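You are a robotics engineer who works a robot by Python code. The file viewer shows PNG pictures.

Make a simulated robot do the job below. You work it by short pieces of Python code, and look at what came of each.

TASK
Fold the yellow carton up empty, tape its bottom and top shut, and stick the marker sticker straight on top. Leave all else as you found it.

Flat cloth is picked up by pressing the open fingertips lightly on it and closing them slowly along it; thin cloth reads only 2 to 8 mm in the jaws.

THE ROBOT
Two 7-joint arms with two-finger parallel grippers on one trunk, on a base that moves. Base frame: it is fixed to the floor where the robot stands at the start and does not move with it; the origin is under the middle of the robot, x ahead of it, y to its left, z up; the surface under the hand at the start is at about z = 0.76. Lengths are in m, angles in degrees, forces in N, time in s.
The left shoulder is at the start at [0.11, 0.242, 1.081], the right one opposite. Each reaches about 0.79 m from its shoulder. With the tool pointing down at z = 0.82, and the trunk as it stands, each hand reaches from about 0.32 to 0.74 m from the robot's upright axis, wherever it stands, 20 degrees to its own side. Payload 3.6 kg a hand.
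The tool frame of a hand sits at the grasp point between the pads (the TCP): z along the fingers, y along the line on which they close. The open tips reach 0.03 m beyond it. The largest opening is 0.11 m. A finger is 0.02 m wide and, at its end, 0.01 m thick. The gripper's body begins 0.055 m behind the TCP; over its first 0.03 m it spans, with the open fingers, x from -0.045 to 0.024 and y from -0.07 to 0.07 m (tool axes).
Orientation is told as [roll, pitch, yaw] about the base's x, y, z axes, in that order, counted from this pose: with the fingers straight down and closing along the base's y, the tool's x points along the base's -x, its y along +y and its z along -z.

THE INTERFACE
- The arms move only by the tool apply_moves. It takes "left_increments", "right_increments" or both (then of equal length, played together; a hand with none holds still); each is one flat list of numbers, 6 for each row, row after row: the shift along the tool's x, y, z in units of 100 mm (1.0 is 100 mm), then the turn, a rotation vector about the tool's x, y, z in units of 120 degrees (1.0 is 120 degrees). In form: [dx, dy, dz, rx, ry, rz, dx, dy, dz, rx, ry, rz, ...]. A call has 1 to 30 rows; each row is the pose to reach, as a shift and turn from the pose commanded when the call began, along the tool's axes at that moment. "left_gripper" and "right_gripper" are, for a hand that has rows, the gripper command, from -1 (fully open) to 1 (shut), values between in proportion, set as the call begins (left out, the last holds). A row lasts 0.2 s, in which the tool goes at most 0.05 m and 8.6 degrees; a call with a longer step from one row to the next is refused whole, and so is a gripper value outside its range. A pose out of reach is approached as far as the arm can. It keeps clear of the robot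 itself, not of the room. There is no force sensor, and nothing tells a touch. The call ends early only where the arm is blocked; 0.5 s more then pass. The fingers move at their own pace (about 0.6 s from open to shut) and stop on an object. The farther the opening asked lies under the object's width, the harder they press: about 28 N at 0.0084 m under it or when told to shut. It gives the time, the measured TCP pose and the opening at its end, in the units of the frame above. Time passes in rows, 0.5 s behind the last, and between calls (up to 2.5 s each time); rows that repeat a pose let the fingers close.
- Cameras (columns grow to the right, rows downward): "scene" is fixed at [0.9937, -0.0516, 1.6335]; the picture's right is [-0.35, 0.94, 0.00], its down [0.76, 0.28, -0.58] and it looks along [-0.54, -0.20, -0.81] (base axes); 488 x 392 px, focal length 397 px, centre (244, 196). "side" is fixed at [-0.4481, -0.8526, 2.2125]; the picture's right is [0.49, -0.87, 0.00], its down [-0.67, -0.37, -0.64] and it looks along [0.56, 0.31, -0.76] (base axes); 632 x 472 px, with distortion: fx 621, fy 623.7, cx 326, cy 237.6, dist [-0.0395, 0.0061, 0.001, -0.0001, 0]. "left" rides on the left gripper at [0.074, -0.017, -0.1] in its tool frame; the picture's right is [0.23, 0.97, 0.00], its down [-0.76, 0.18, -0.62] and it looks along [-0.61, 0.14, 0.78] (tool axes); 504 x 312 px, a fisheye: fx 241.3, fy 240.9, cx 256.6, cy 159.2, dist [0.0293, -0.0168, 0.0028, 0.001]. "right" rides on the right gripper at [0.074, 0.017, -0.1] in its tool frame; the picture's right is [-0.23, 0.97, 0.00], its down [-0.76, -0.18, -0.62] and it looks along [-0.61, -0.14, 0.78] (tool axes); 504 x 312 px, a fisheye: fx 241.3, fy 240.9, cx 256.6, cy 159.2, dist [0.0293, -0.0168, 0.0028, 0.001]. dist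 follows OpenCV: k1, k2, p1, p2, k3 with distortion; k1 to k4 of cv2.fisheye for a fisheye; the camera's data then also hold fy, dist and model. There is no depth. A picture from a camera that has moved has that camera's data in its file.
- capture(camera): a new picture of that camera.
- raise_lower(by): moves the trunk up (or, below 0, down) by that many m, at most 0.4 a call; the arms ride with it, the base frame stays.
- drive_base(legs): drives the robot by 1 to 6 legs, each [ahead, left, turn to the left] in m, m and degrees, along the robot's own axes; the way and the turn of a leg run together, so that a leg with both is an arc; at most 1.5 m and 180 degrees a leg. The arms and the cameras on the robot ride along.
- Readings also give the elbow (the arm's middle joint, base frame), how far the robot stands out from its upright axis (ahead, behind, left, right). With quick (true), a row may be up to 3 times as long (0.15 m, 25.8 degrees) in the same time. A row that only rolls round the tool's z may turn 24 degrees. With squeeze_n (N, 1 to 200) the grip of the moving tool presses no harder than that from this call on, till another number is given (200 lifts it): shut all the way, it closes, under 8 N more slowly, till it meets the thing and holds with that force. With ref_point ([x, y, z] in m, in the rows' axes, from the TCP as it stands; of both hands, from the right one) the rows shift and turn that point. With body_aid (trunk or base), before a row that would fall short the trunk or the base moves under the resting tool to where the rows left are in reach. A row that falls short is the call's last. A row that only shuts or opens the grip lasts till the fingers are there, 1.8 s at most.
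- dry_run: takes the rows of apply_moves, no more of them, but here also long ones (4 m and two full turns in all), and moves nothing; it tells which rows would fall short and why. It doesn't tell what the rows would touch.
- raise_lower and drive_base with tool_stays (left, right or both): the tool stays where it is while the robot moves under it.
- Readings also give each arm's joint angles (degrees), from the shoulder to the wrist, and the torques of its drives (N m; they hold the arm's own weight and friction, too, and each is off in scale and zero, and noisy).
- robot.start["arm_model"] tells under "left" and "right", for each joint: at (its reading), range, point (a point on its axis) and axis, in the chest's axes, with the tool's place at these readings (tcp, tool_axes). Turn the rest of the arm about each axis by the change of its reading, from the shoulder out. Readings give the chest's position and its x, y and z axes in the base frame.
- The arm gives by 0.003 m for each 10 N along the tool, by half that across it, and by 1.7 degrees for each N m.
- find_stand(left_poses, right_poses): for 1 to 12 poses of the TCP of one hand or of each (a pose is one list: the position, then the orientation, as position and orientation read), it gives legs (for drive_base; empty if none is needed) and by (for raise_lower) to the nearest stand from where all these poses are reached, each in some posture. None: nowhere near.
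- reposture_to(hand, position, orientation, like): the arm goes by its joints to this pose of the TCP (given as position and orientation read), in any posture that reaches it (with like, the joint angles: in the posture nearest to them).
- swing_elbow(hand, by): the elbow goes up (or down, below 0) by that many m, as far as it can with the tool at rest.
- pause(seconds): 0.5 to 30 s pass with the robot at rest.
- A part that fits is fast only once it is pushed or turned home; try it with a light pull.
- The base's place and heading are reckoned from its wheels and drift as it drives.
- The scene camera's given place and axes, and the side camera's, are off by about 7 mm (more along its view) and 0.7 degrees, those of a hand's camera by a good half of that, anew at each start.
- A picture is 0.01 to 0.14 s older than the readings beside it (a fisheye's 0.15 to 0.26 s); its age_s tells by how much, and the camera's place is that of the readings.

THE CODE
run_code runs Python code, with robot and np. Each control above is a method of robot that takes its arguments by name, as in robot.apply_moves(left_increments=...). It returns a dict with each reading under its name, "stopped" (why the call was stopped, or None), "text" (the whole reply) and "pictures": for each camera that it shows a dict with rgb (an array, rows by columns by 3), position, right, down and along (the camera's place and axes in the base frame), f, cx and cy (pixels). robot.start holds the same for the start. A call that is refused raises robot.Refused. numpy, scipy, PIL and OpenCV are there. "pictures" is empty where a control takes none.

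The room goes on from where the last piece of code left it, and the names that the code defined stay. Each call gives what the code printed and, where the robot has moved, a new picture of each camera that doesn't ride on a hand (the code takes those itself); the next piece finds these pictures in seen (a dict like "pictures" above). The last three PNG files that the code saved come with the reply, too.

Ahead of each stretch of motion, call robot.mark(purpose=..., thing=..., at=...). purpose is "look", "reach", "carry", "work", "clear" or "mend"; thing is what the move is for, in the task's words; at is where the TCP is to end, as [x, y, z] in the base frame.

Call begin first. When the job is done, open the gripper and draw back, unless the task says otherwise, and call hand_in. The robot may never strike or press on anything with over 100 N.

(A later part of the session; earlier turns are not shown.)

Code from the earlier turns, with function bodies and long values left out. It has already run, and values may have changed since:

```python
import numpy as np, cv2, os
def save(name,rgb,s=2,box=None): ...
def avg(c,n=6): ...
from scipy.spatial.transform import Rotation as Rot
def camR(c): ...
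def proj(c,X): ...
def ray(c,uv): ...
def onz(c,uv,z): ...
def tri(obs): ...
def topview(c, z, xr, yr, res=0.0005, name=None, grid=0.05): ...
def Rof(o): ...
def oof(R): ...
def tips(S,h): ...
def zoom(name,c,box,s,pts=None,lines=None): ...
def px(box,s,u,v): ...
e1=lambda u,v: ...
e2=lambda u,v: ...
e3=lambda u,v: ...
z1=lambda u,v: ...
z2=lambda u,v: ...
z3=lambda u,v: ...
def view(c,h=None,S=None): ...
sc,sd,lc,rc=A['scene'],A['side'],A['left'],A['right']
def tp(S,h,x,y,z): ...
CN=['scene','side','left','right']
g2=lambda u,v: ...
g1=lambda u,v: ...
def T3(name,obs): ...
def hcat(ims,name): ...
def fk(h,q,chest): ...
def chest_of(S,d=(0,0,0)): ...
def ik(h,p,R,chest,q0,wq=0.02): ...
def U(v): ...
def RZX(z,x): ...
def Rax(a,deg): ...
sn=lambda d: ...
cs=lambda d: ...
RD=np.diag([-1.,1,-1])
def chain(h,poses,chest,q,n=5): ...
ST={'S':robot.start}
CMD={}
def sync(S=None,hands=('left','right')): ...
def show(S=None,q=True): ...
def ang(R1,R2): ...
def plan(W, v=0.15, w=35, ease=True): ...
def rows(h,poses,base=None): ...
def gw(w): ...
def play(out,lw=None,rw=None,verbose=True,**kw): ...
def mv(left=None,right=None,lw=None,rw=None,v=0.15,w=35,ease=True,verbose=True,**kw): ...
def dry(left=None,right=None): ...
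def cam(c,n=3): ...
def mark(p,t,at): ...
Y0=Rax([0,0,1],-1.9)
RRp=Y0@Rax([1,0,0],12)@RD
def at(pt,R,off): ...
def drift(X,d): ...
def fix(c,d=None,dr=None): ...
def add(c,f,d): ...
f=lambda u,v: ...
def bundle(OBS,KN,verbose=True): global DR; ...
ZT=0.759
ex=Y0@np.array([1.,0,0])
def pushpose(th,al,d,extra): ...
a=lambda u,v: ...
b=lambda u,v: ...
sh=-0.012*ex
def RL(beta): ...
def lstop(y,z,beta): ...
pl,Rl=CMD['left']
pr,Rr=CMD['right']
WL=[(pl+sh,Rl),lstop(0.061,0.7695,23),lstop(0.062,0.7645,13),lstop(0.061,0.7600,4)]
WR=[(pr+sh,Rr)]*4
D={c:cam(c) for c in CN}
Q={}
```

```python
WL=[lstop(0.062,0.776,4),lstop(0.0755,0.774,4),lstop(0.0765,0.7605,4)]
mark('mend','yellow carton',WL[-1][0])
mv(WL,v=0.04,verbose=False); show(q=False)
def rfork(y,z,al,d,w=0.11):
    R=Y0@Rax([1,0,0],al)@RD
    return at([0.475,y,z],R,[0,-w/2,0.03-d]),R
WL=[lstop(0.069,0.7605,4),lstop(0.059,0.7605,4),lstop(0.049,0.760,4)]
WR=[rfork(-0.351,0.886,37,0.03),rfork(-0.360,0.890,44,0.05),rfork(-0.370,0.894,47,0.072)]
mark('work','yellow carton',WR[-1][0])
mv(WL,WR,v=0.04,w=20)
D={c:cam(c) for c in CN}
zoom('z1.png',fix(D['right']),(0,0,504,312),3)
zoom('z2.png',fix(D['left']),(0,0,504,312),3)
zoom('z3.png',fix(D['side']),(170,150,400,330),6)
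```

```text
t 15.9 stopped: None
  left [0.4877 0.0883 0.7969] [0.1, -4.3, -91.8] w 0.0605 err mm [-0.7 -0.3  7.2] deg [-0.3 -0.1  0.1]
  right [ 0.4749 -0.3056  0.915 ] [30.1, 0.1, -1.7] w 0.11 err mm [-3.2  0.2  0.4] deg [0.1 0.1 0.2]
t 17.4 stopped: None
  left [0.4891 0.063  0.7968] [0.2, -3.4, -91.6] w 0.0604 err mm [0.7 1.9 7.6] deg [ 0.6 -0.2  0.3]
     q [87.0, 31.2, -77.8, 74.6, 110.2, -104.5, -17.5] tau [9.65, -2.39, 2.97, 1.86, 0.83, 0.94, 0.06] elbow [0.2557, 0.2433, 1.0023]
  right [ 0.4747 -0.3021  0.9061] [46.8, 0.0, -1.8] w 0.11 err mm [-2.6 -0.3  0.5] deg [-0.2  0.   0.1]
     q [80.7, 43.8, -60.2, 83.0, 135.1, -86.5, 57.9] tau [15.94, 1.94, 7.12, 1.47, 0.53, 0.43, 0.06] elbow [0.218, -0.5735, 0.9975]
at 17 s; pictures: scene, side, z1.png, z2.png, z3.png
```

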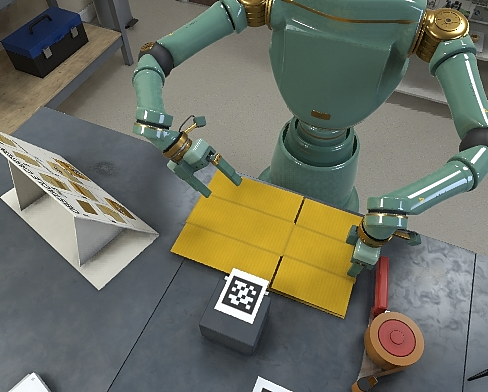

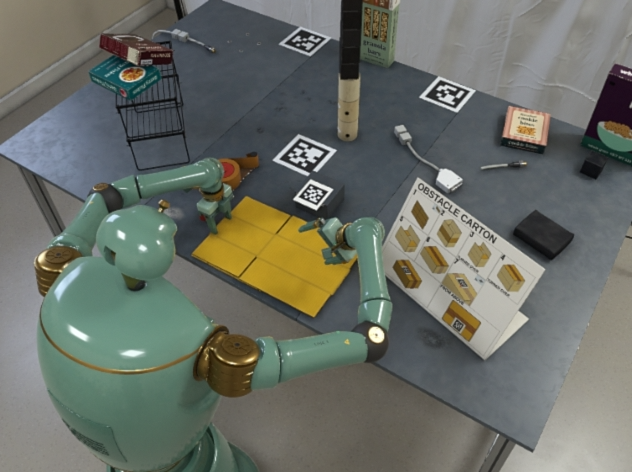

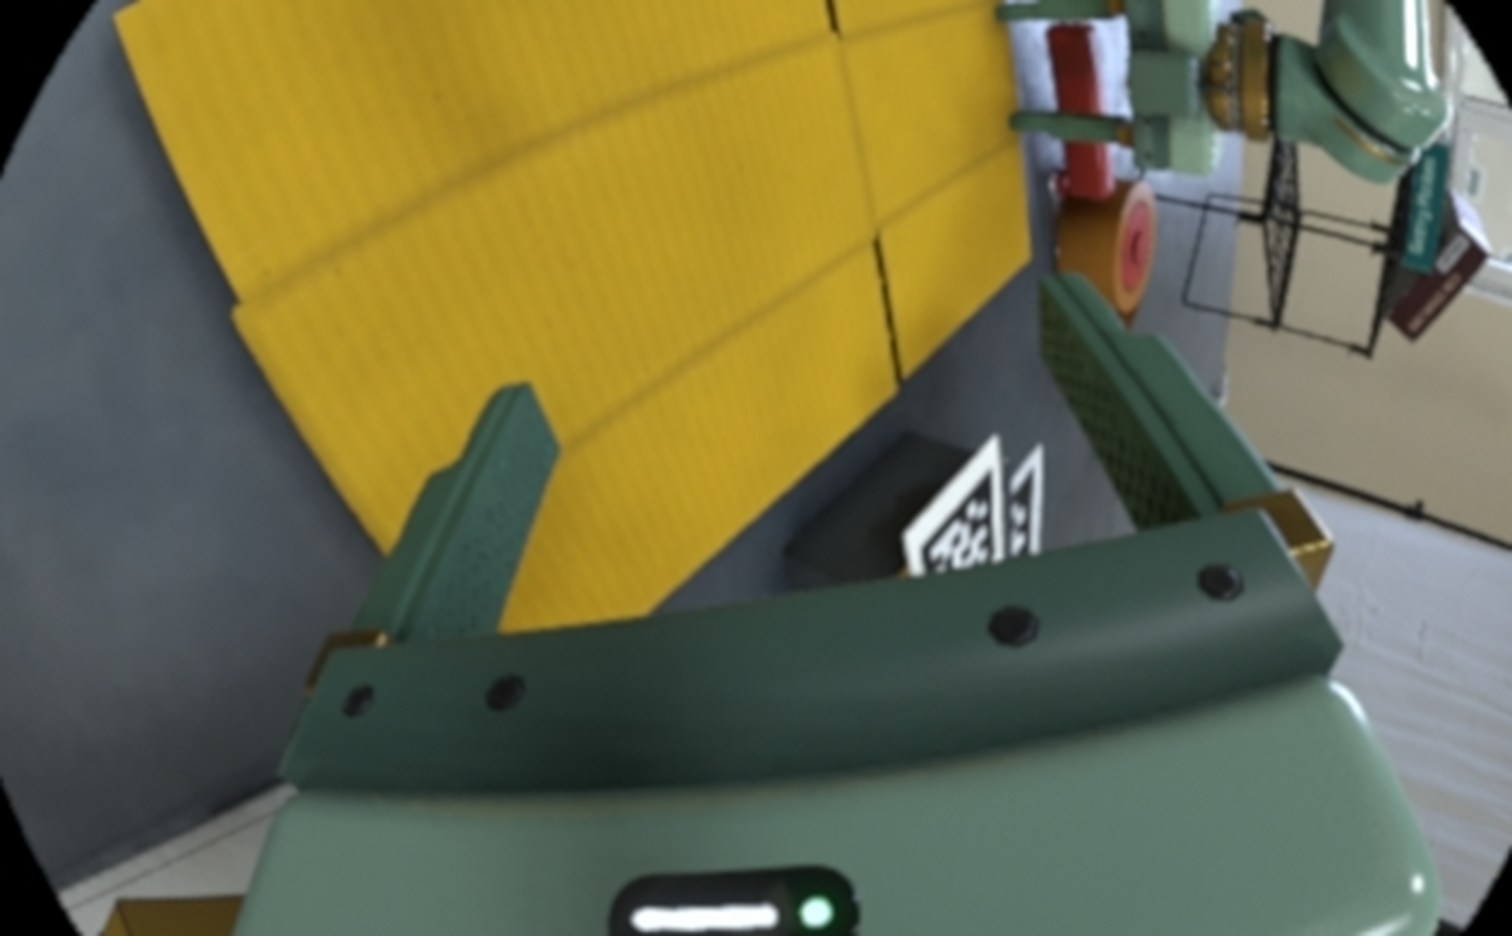

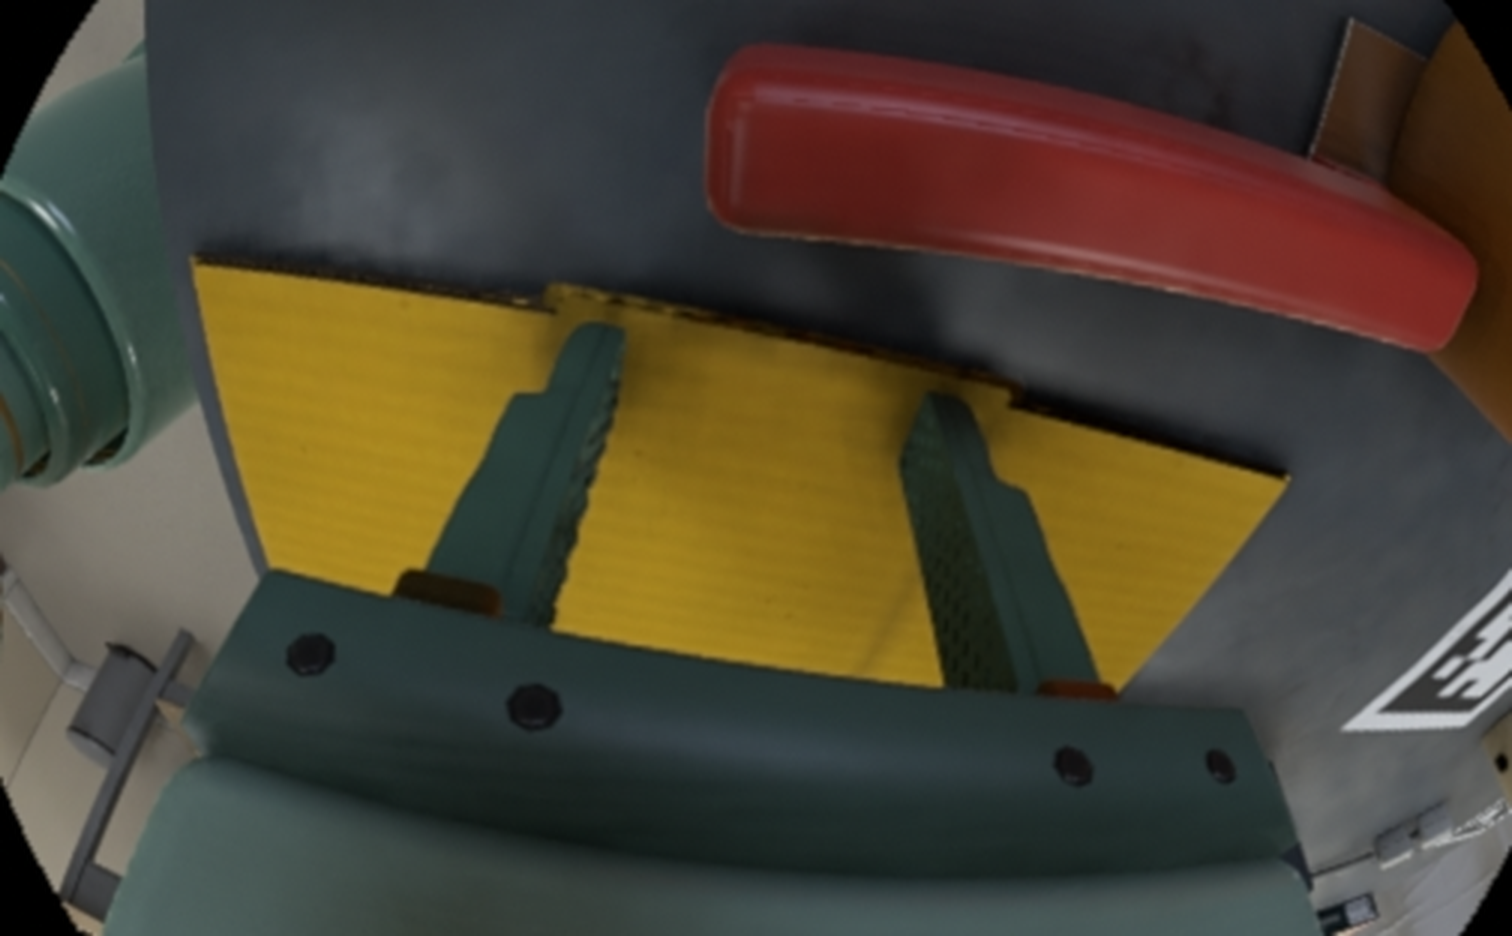

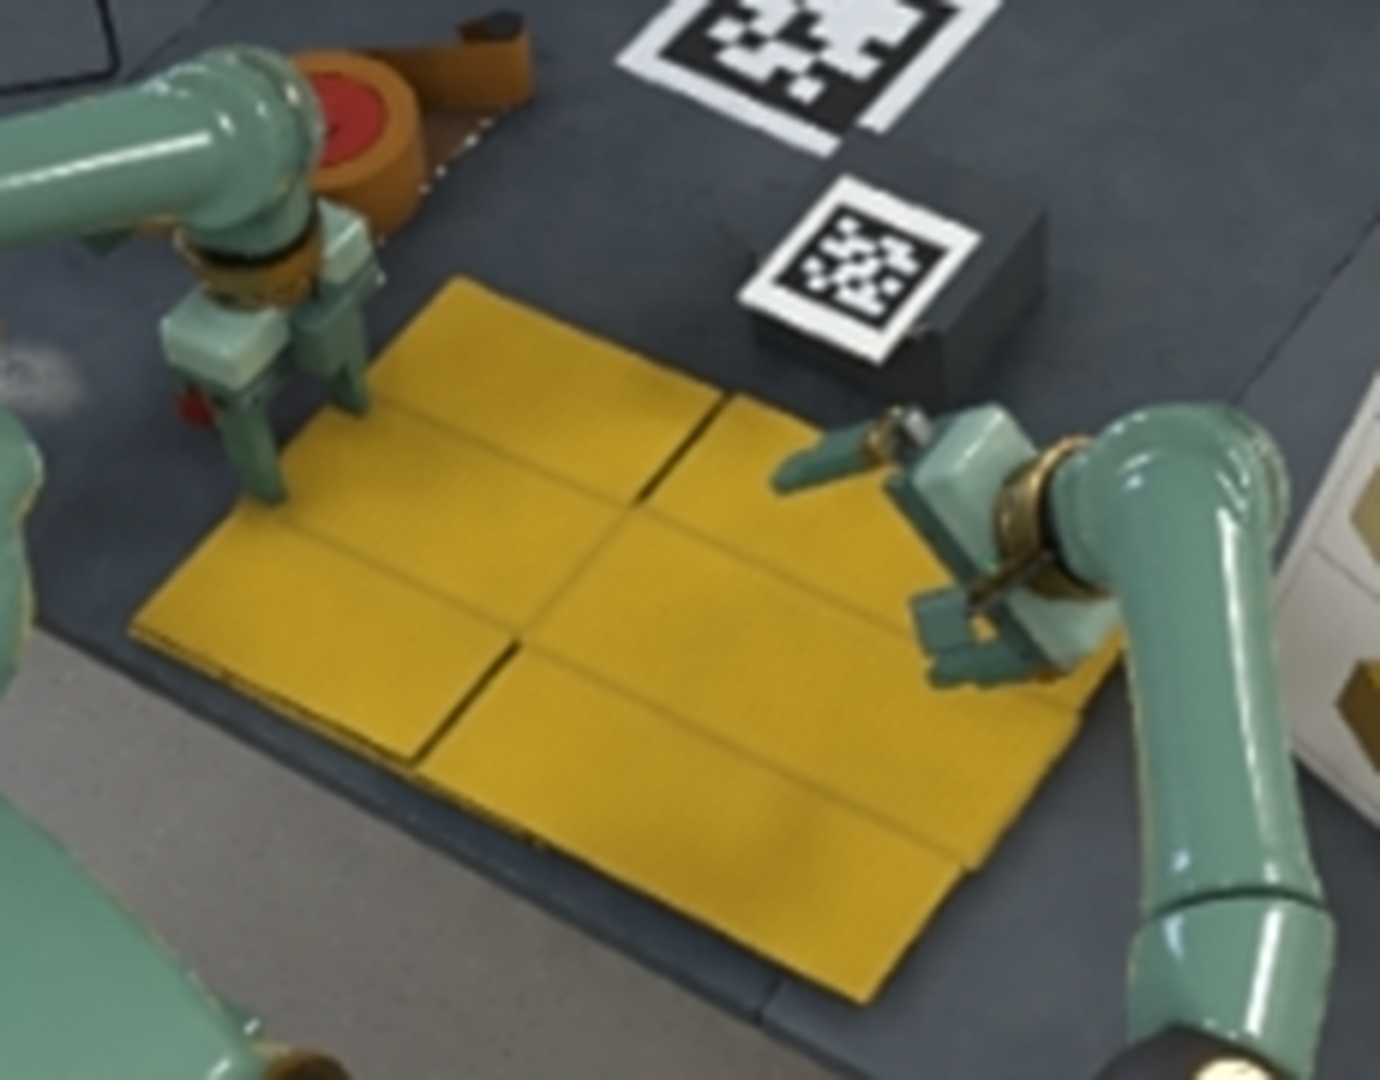

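```python
WL=[lstop(0.020,0.7615,4),lstop(0.020,0.777,4),lstop(0.052,0.777,4)]
pR=at([0.475,-0.405,ZT+0.03],RRp,[0,-0.055,0.03]); pr,Rr=CMD['right']
Rm=Y0@Rax([1,0,0],28)@RD; Rm2=Y0@Rax([1,0,0],22)@RD
WR=[(pr+(pR-pr)*0.5,Rm),(pr+(pR-pr)*0.7,Rm2),(pR,RRp)]
mark('mend','yellow carton',WL[-1][0])
mv(WL,WR,v=0.06,w=25)
D={c:cam(c) for c in CN}
zoom('z1.png',fix(D['right']),(0,0,504,312),3)
zoom('z2.png',fix(D['left']),(0,0,504,312),3)
topview(fix(D['scene']),0.77,(0.28,0.70),(-0.46,0.16),0.0005,'z3.png',0.02)
```

```text
t 20.4 stopped: None
  left [0.4889 0.0622 0.8075] [0.0, -3.9, -91.8] w 0.0603 err mm [ 0.5 -1.9  1.3] deg [ 0.1 -0.   0.1]
     q [87.8, 31.8, -77.4, 75.6, 111.7, -105.6, -16.6] tau [15.99, 0.6, 6.31, 1.64, 0.06, 0.05, 0.07] elbow [0.2559, 0.2447, 1.004]
  right [ 0.4749 -0.3571  0.8311] [12.2, 0.0, -1.8] w 0.11 err mm [-1.7  0.4  1.3] deg [ 0.2 -0.   0.1]
     q [87.9, 41.5, -75.6, 83.1, 117.3, -100.4, 72.7] tau [15.78, 1.97, 7.11, 1.31, 0.15, 0.15, 0.03] elbow [0.2367, -0.5632, 1.015]
at 20 s; pictures: scene, side, z1.png, z2.png, z3.png
```

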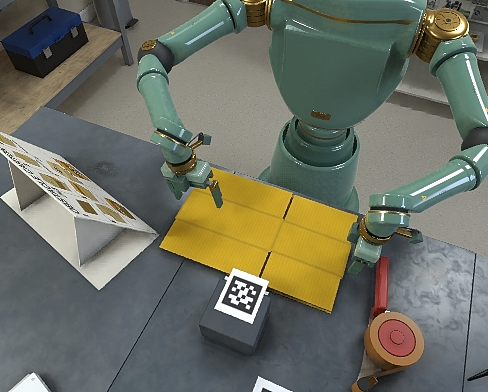

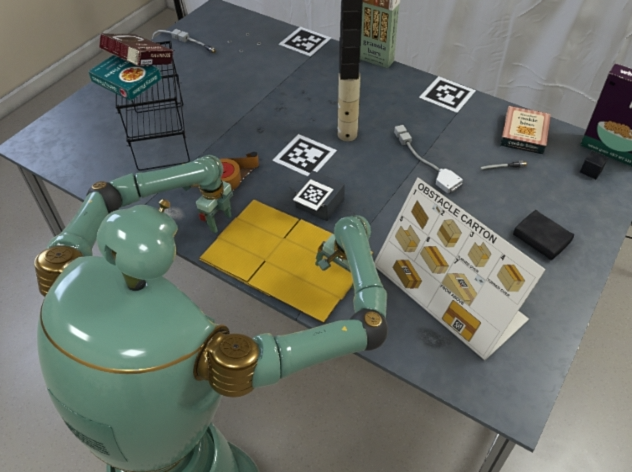

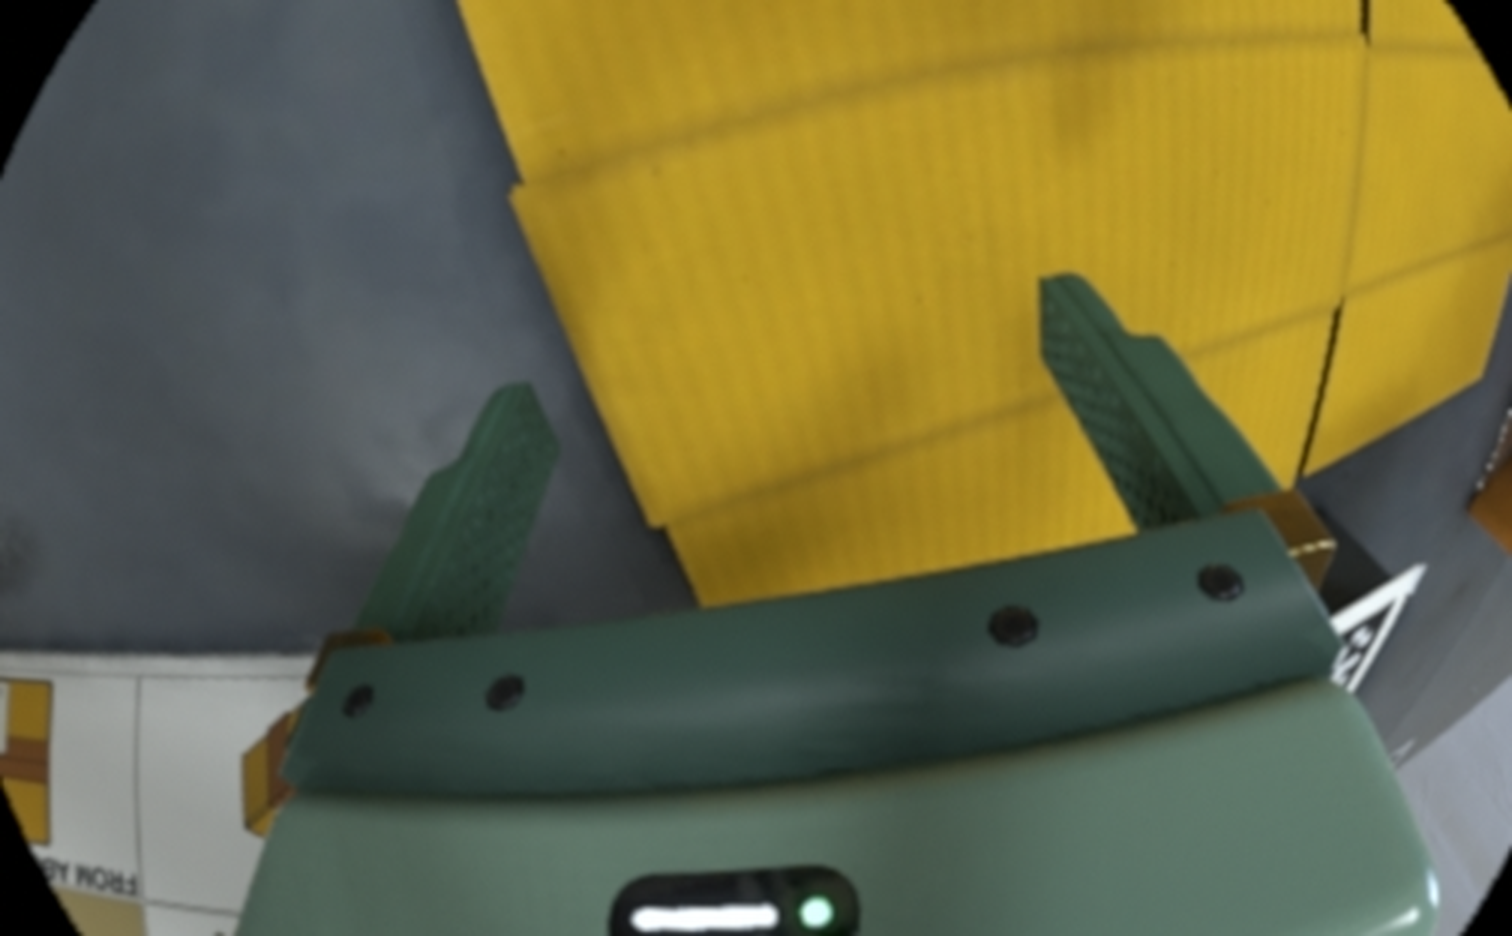

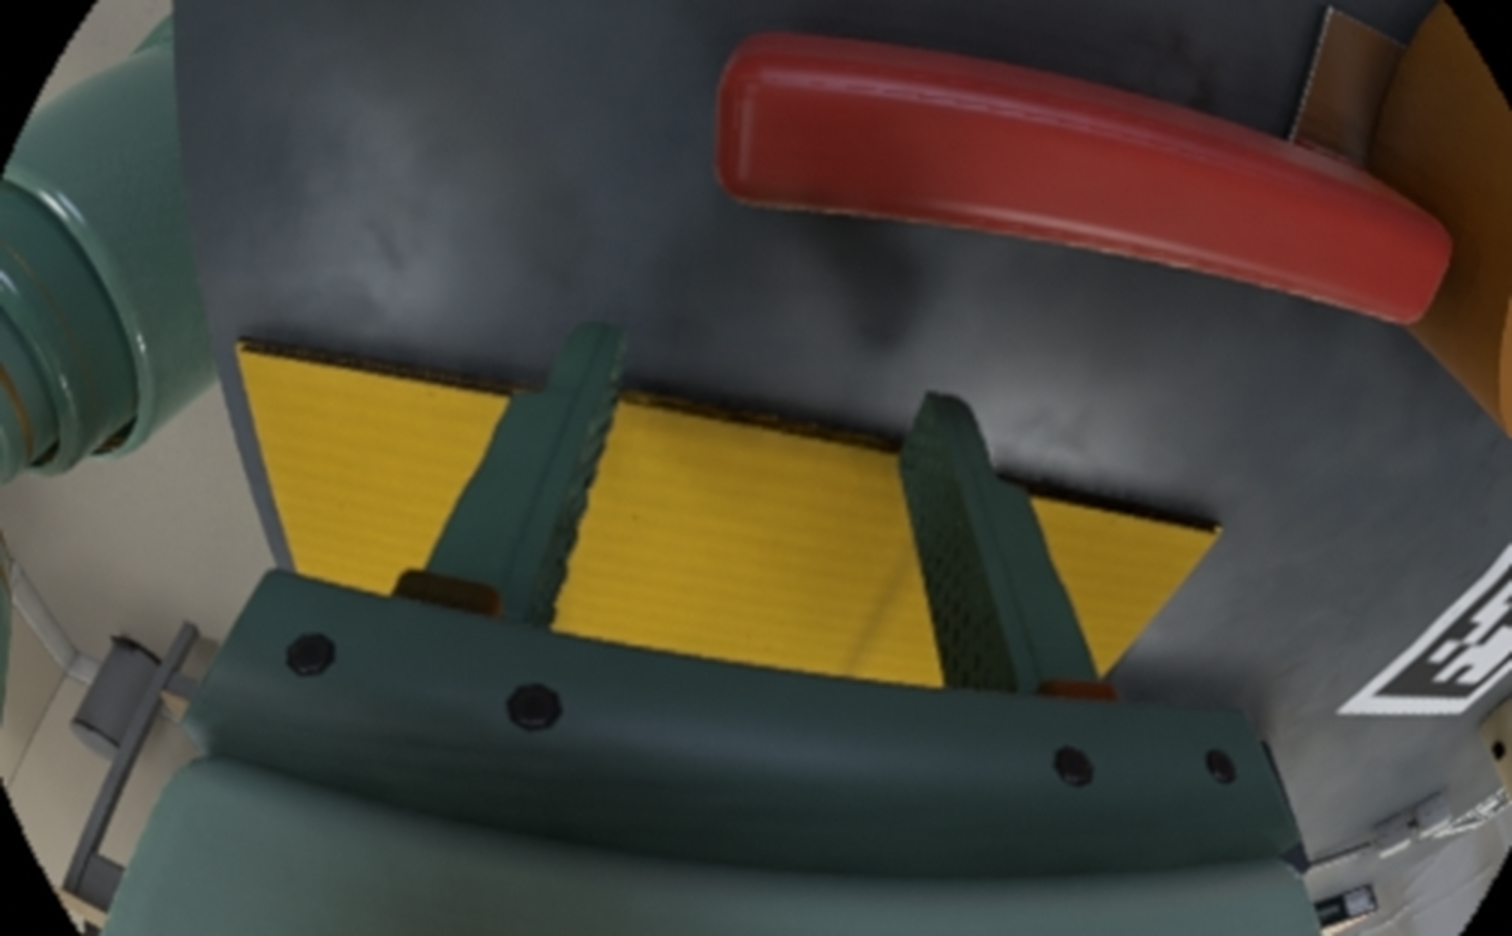

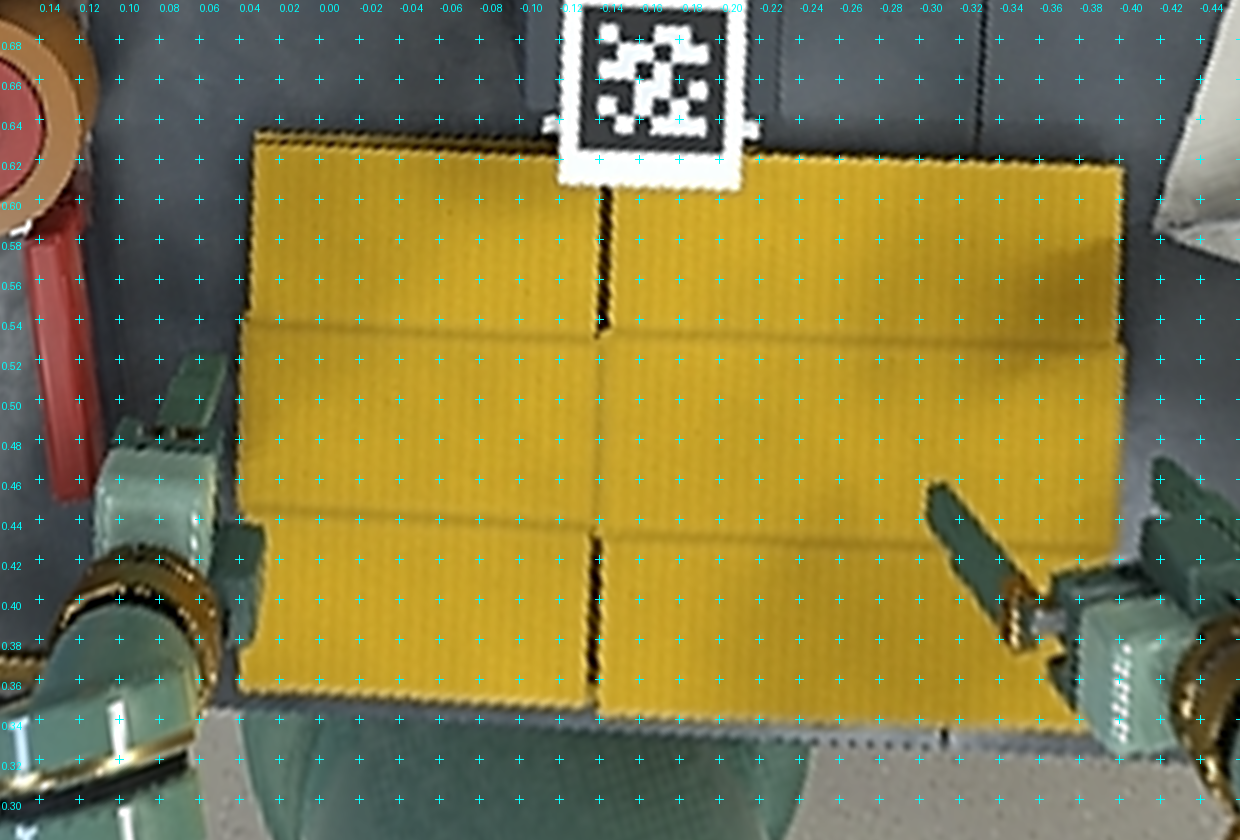

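```python
def lstop(y,z,beta,x=0.491): return at([x,y,z],RL(beta),[-0.01,0,0.03]),RL(beta)
def rfork(y,z,al,d,w=0.11,x=0.477):
    R=Y0@Rax([1,0,0],al)@RD
    return at([x,y,z],R,[0,-w/2,0.03-d]),R
mark('reach','yellow carton',rfork(-0.404,ZT+0.0035,12,0)[0])
S1=mv([lstop(0.0475,0.760,4)],[rfork(-0.404,ZT+0.0035,12,0)],v=0.04)
okk=all(np.array(S1[h+'_position'])[2]-CMD[h][0][2]<0.003 for h in CMD)
if okk:
    mark('work','yellow carton',rfork(-0.388,ZT+0.0035,12,0)[0])
    S2=mv(right=[rfork(-0.388,ZT+0.0035,12,0)],v=0.03)
D={c:cam(c) for c in CN}
zoom('z1.png',fix(D['right']),(0,0,504,312),2.5)
zoom('z2.png',fix(D['left']),(0,0,504,312),2.5)
def jac(h,S):
    q=np.array(S[h+'_joint angles']); ch=chest_of(S); p0,R0,_=fk(h,q,ch); J=[]
    for i in range(7):
        qq=q.copy(); qq[i]+=0.1; p,R,_=fk(h,qq,ch)
        J.append(np.r_[(p-p0),Rot.from_matrix(R@R0.T).as_rotvec()]/np.radians(0.1))
    return np.array(J).T
def force(h,Sa,Sb,off=(0,0,0.03)):
    J=jac(h,Sb); r=Rof(Sb[h+'_orientation'])@np.array(off); Jp=J[:3]+np.cross(J[3:].T,r).T
    dt=np.array(Sb[h+'_joint torques'])-np.array(Sa[h+'_joint torques']); w=np.array([.3,.3,.6,.6,2,2,2])
    return np.round(np.linalg.lstsq(Jp.T*w[:,None],dt*w,rcond=None)[0],1)
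if okk: print('force by hands',force('left',S1,S2),force('right',S1,S2))
```

```text
t 22.0 stopped: None
  left [0.4911 0.0601 0.7911] [0.0, -3.9, -91.8] w 0.0603 err mm [-0.3  0.5  1.9] deg [ 0.1 -0.   0.1]
     q [86.1, 30.4, -77.3, 73.4, 109.4, -103.8, -18.4] tau [15.17, 0.43, 5.65, 1.56, 0.09, 0.24, 0.06] elbow [0.2554, 0.2418, 0.9963]
  right [ 0.4755 -0.3552  0.8032] [12.2, 0.0, -1.8] w 0.11 err mm [-3.1  1.3 -0.1] deg [ 0.2 -0.   0.1]
     q [85.0, 40.4, -75.5, 81.1, 114.0, -97.4, 70.0] tau [16.54, 0.86, 7.14, 1.19, 0.3, 0.07, 0.02] elbow [0.2347, -0.558, 1.0047]
t 23.2 stopped: None
  left [0.4919 0.0604 0.7901] [0.0, -3.7, -91.8] w 0.0603 err mm [0.5 0.8 0.9] deg [ 0.3 -0.   0.1]
     q [86.2, 30.4, -77.3, 73.3, 109.4, -104.0, -18.4] tau [14.58, -1.36, 5.46, 2.42, 0.66, 0.61, 0.11] elbow [0.2551, 0.2385, 0.998]
  right [ 0.4768 -0.3415  0.8025] [11.5, 0.0, -1.9] w 0.11 err mm [-1.8 -1.  -0.8] deg [-0.5  0.  -0. ]
     q [85.4, 38.6, -76.3, 81.3, 113.3, -97.5, 72.4] tau [16.92, -1.28, 7.75, 1.98, 0.8, 0.77, 0.04] elbow [0.2417, -0.5483, 0.9995]
force by hands [-1.2 -2.5 -0.7] [0.8 3.7 0.2]
at 23 s; pictures: scene, side, z1.png, z2.png
```

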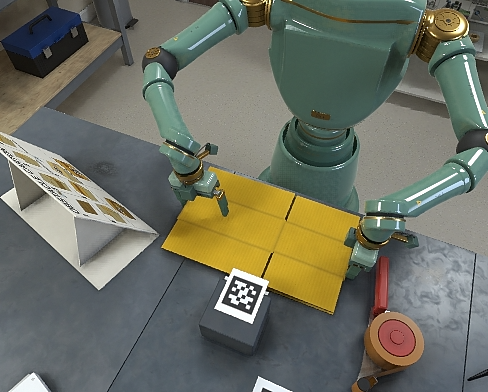

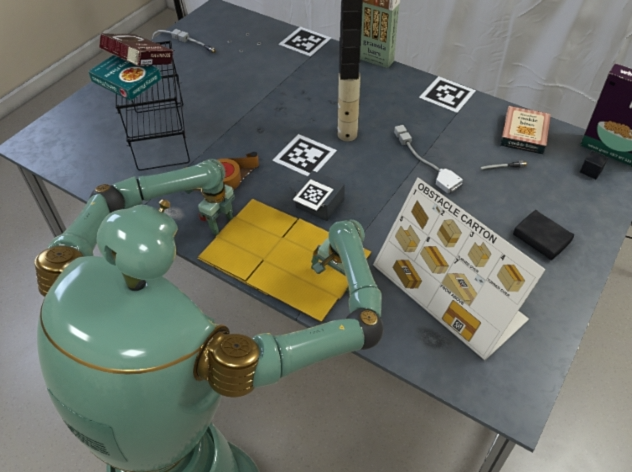

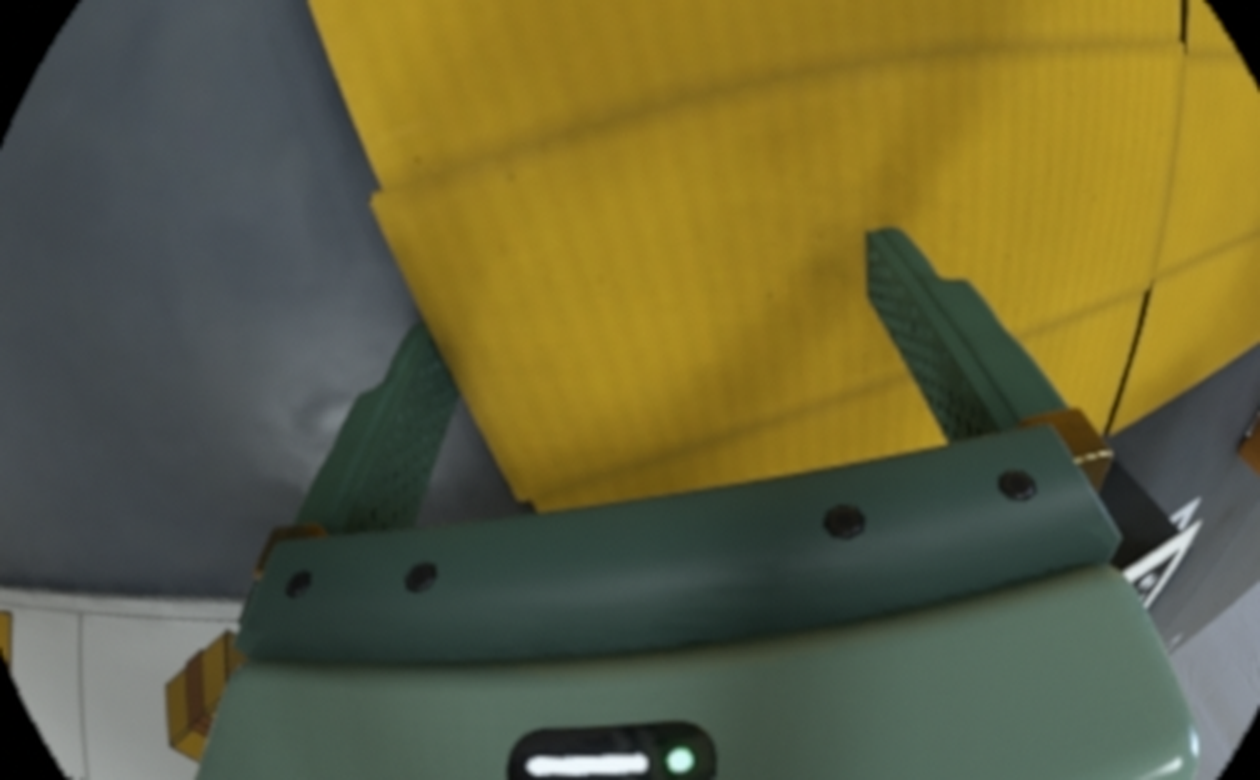

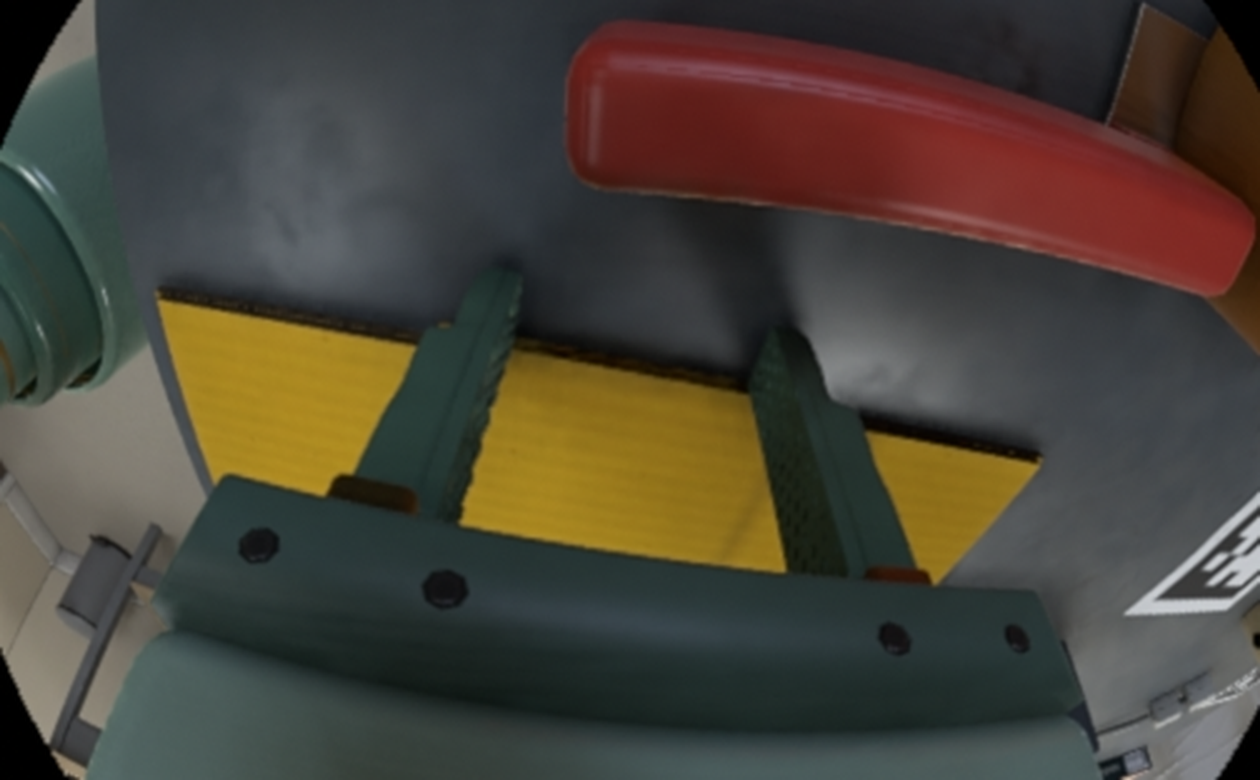

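```python
def rdiag(tilt,al,d,r): return rfork(0.048-r*cs(tilt),0.762+r*sn(tilt),al,d)
WR=[rdiag(3,14,0.007,0.435),rdiag(7,22,0.012,0.436),rdiag(11,34,0.035,0.437),rdiag(15,47,0.080,0.438)]
mark('work','yellow carton',rdiag(15,47,0.085,0.425)[0])
S3=mv(right=WR,v=0.06,w=20)
print('left force',force('left',S1,S3))
S4=mv(right=[rdiag(15,47,0.085,0.425)],v=0.02)
print('left force',force('left',S1,S4),'right extra',force('right',S3,S4,(0,-0.055,-0.055)))
D={c:cam(c) for c in CN}
zoom('z1.png',fix(D['right']),(0,0,504,312),2.5)
zoom('z2.png',fix(D['left']),(0,0,504,312),2.5)
zoom('z3.png',fix(D['side']),(170,150,400,330),6)
```

```text
t 26.0 stopped: None
  left [0.4918 0.0601 0.7901] [0.0, -3.7, -91.8] w 0.0601 err mm [0.4 0.5 0.9] deg [ 0.3 -0.   0.1]
     q [86.2, 30.4, -77.3, 73.3, 109.4, -103.9, -18.4] tau [14.32, -0.72, 5.8, 2.2, 0.57, 0.42, 0.06] elbow [0.256, 0.2363, 0.9932]
  right [ 0.4758 -0.2999  0.882 ] [47.0, -0.3, -1.7] w 0.11 err mm [-3.7  1.1  0.5] deg [-0.  -0.3  0.2]
     q [77.9, 43.2, -59.8, 82.1, 133.2, -84.7, 55.0] tau [15.48, 1.93, 7.63, 2.46, 0.65, 0.57, 0.0] elbow [0.2164, -0.5696, 0.9837]
left force [-1.6 -1.6  0.2]
t 27.6 stopped: None
  left [0.4922 0.0654 0.7906] [0.0, -3.0, -91.7] w 0.0601 err mm [0.8 5.8 1.4] deg [ 1.  -0.   0.2]
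     q [86.3, 30.6, -77.5, 73.2, 109.2, -104.3, -18.4] tau [14.45, -7.28, 6.64, 5.75, 2.44, 2.27, 0.09] elbow [0.2571, 0.2432, 0.9995]
  right [ 0.478  -0.2924  0.8766] [46.3, 0.0, -1.6] w 0.11 err mm [-1.6 -7.6  1.9] deg [-0.7  0.   0.3]
     q [77.8, 41.9, -60.4, 81.8, 131.6, -84.1, 55.6] tau [13.84, -6.24, 5.4, 5.46, 2.17, 1.79, 0.06] elbow [0.218, -0.5675, 0.9832]
left force [ -2.7 -12.1   0.3] right extra [-0.3 15.3 -4.7]
at 28 s; pictures: scene, side, z1.png, z2.png, z3.png
```

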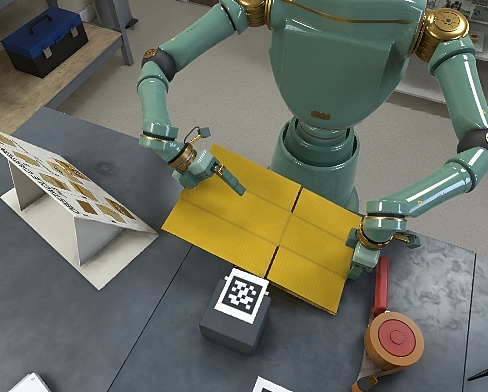

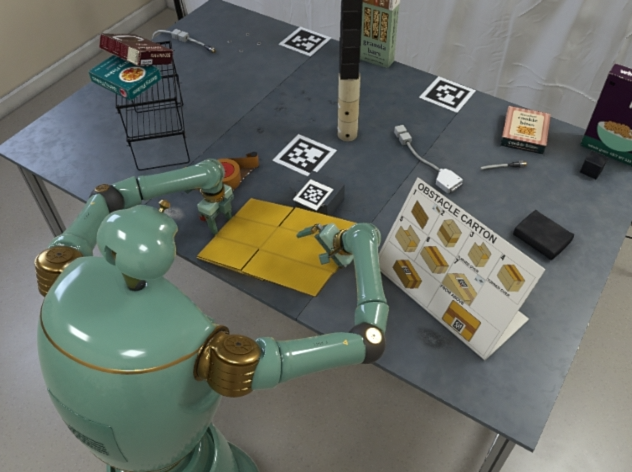

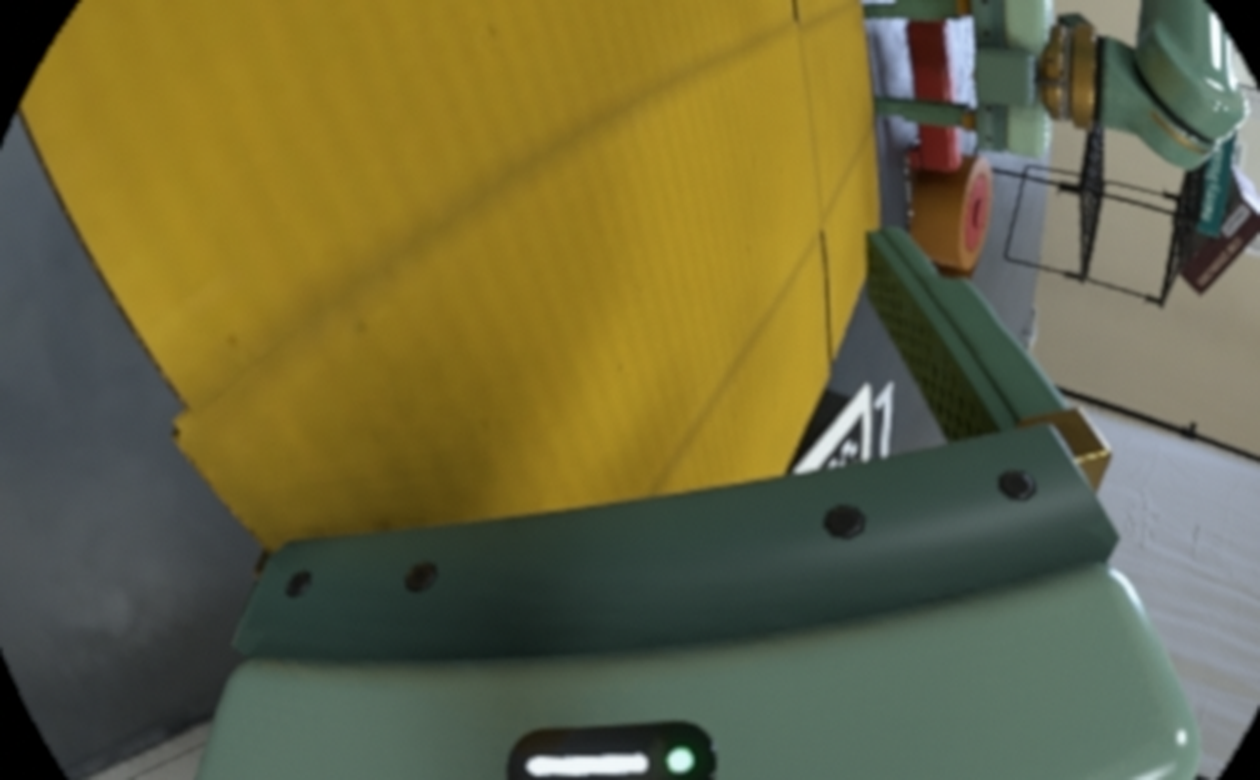

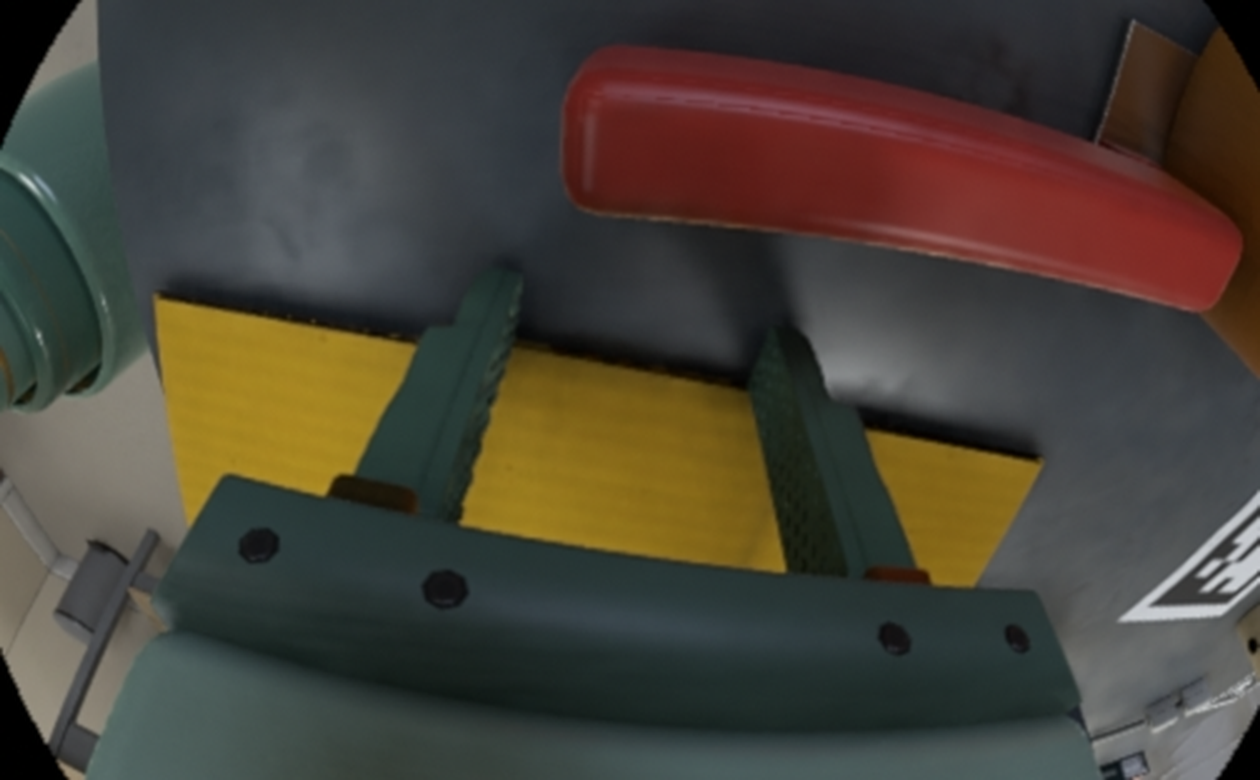

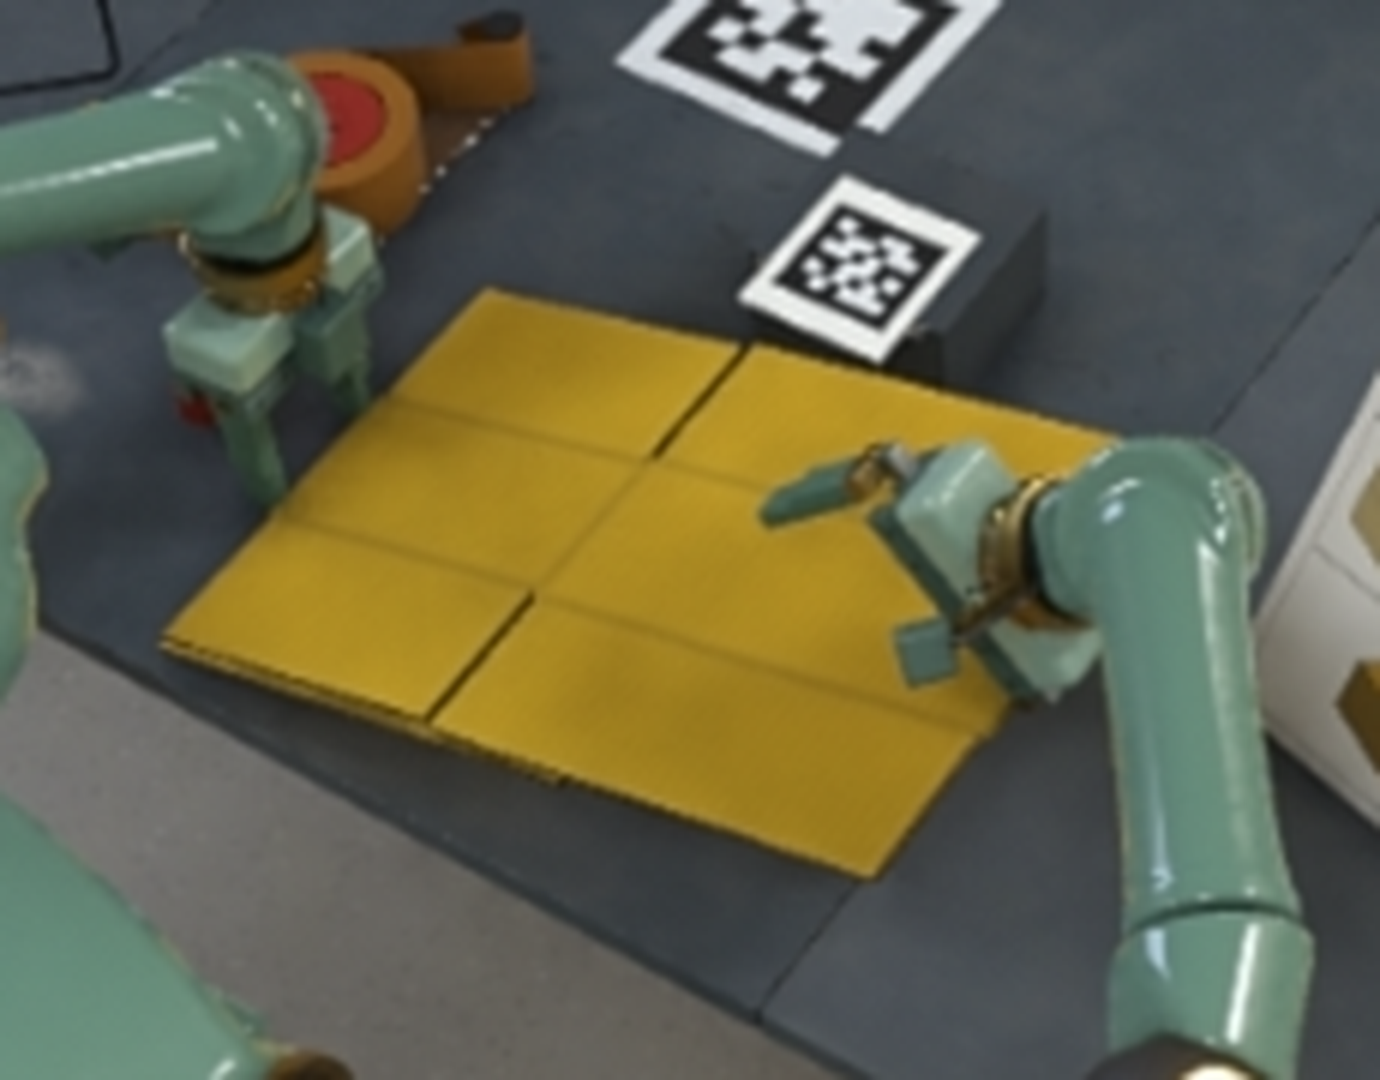

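```python
mark('work','yellow carton',rdiag(16.5,47,0.085,0.412)[0])
S5=mv(right=[rdiag(16.5,47,0.085,0.412)],v=0.02)
print('left force',force('left',S1,S5),'right extra',force('right',S3,S5,(0,-0.055,-0.055)))
D={c:cam(c) for c in CN}
zoom('z1.png',fix(D['right']),(0,0,504,312),2.5)
zoom('z2.png',fix(D['scene']),(130,130,400,340),5)
zoom('z3.png',fix(D['side']),(170,150,400,330),6)
```

```text
t 28.9 stopped: None
  left [0.4914 0.0628 0.791 ] [-0.1, -3.4, -91.8] w 0.0601 err mm [-0.   3.2  1.8] deg [0.6 0.1 0.1]
     q [86.3, 30.4, -77.4, 73.3, 109.3, -104.1, -18.4] tau [13.98, -2.47, 6.39, 3.3, 1.03, 1.23, 0.12] elbow [0.2558, 0.2399, 0.9952]
  right [ 0.4787 -0.272   0.8821] [46.7, 0.0, -1.8] w 0.11 err mm [-0.9 -2.7  0.4] deg [-0.3  0.   0.1]
     q [78.6, 40.2, -60.9, 82.9, 130.0, -82.5, 58.0] tau [15.24, -0.68, 6.35, 2.78, 1.08, 0.81, 0.12] elbow [0.227, -0.5589, 0.9806]
left force [-0.3 -5.6 -0.6] right extra [-0.8  4.  -2.4]
at 29 s; pictures: scene, side, z1.png, z2.png, z3.png
```

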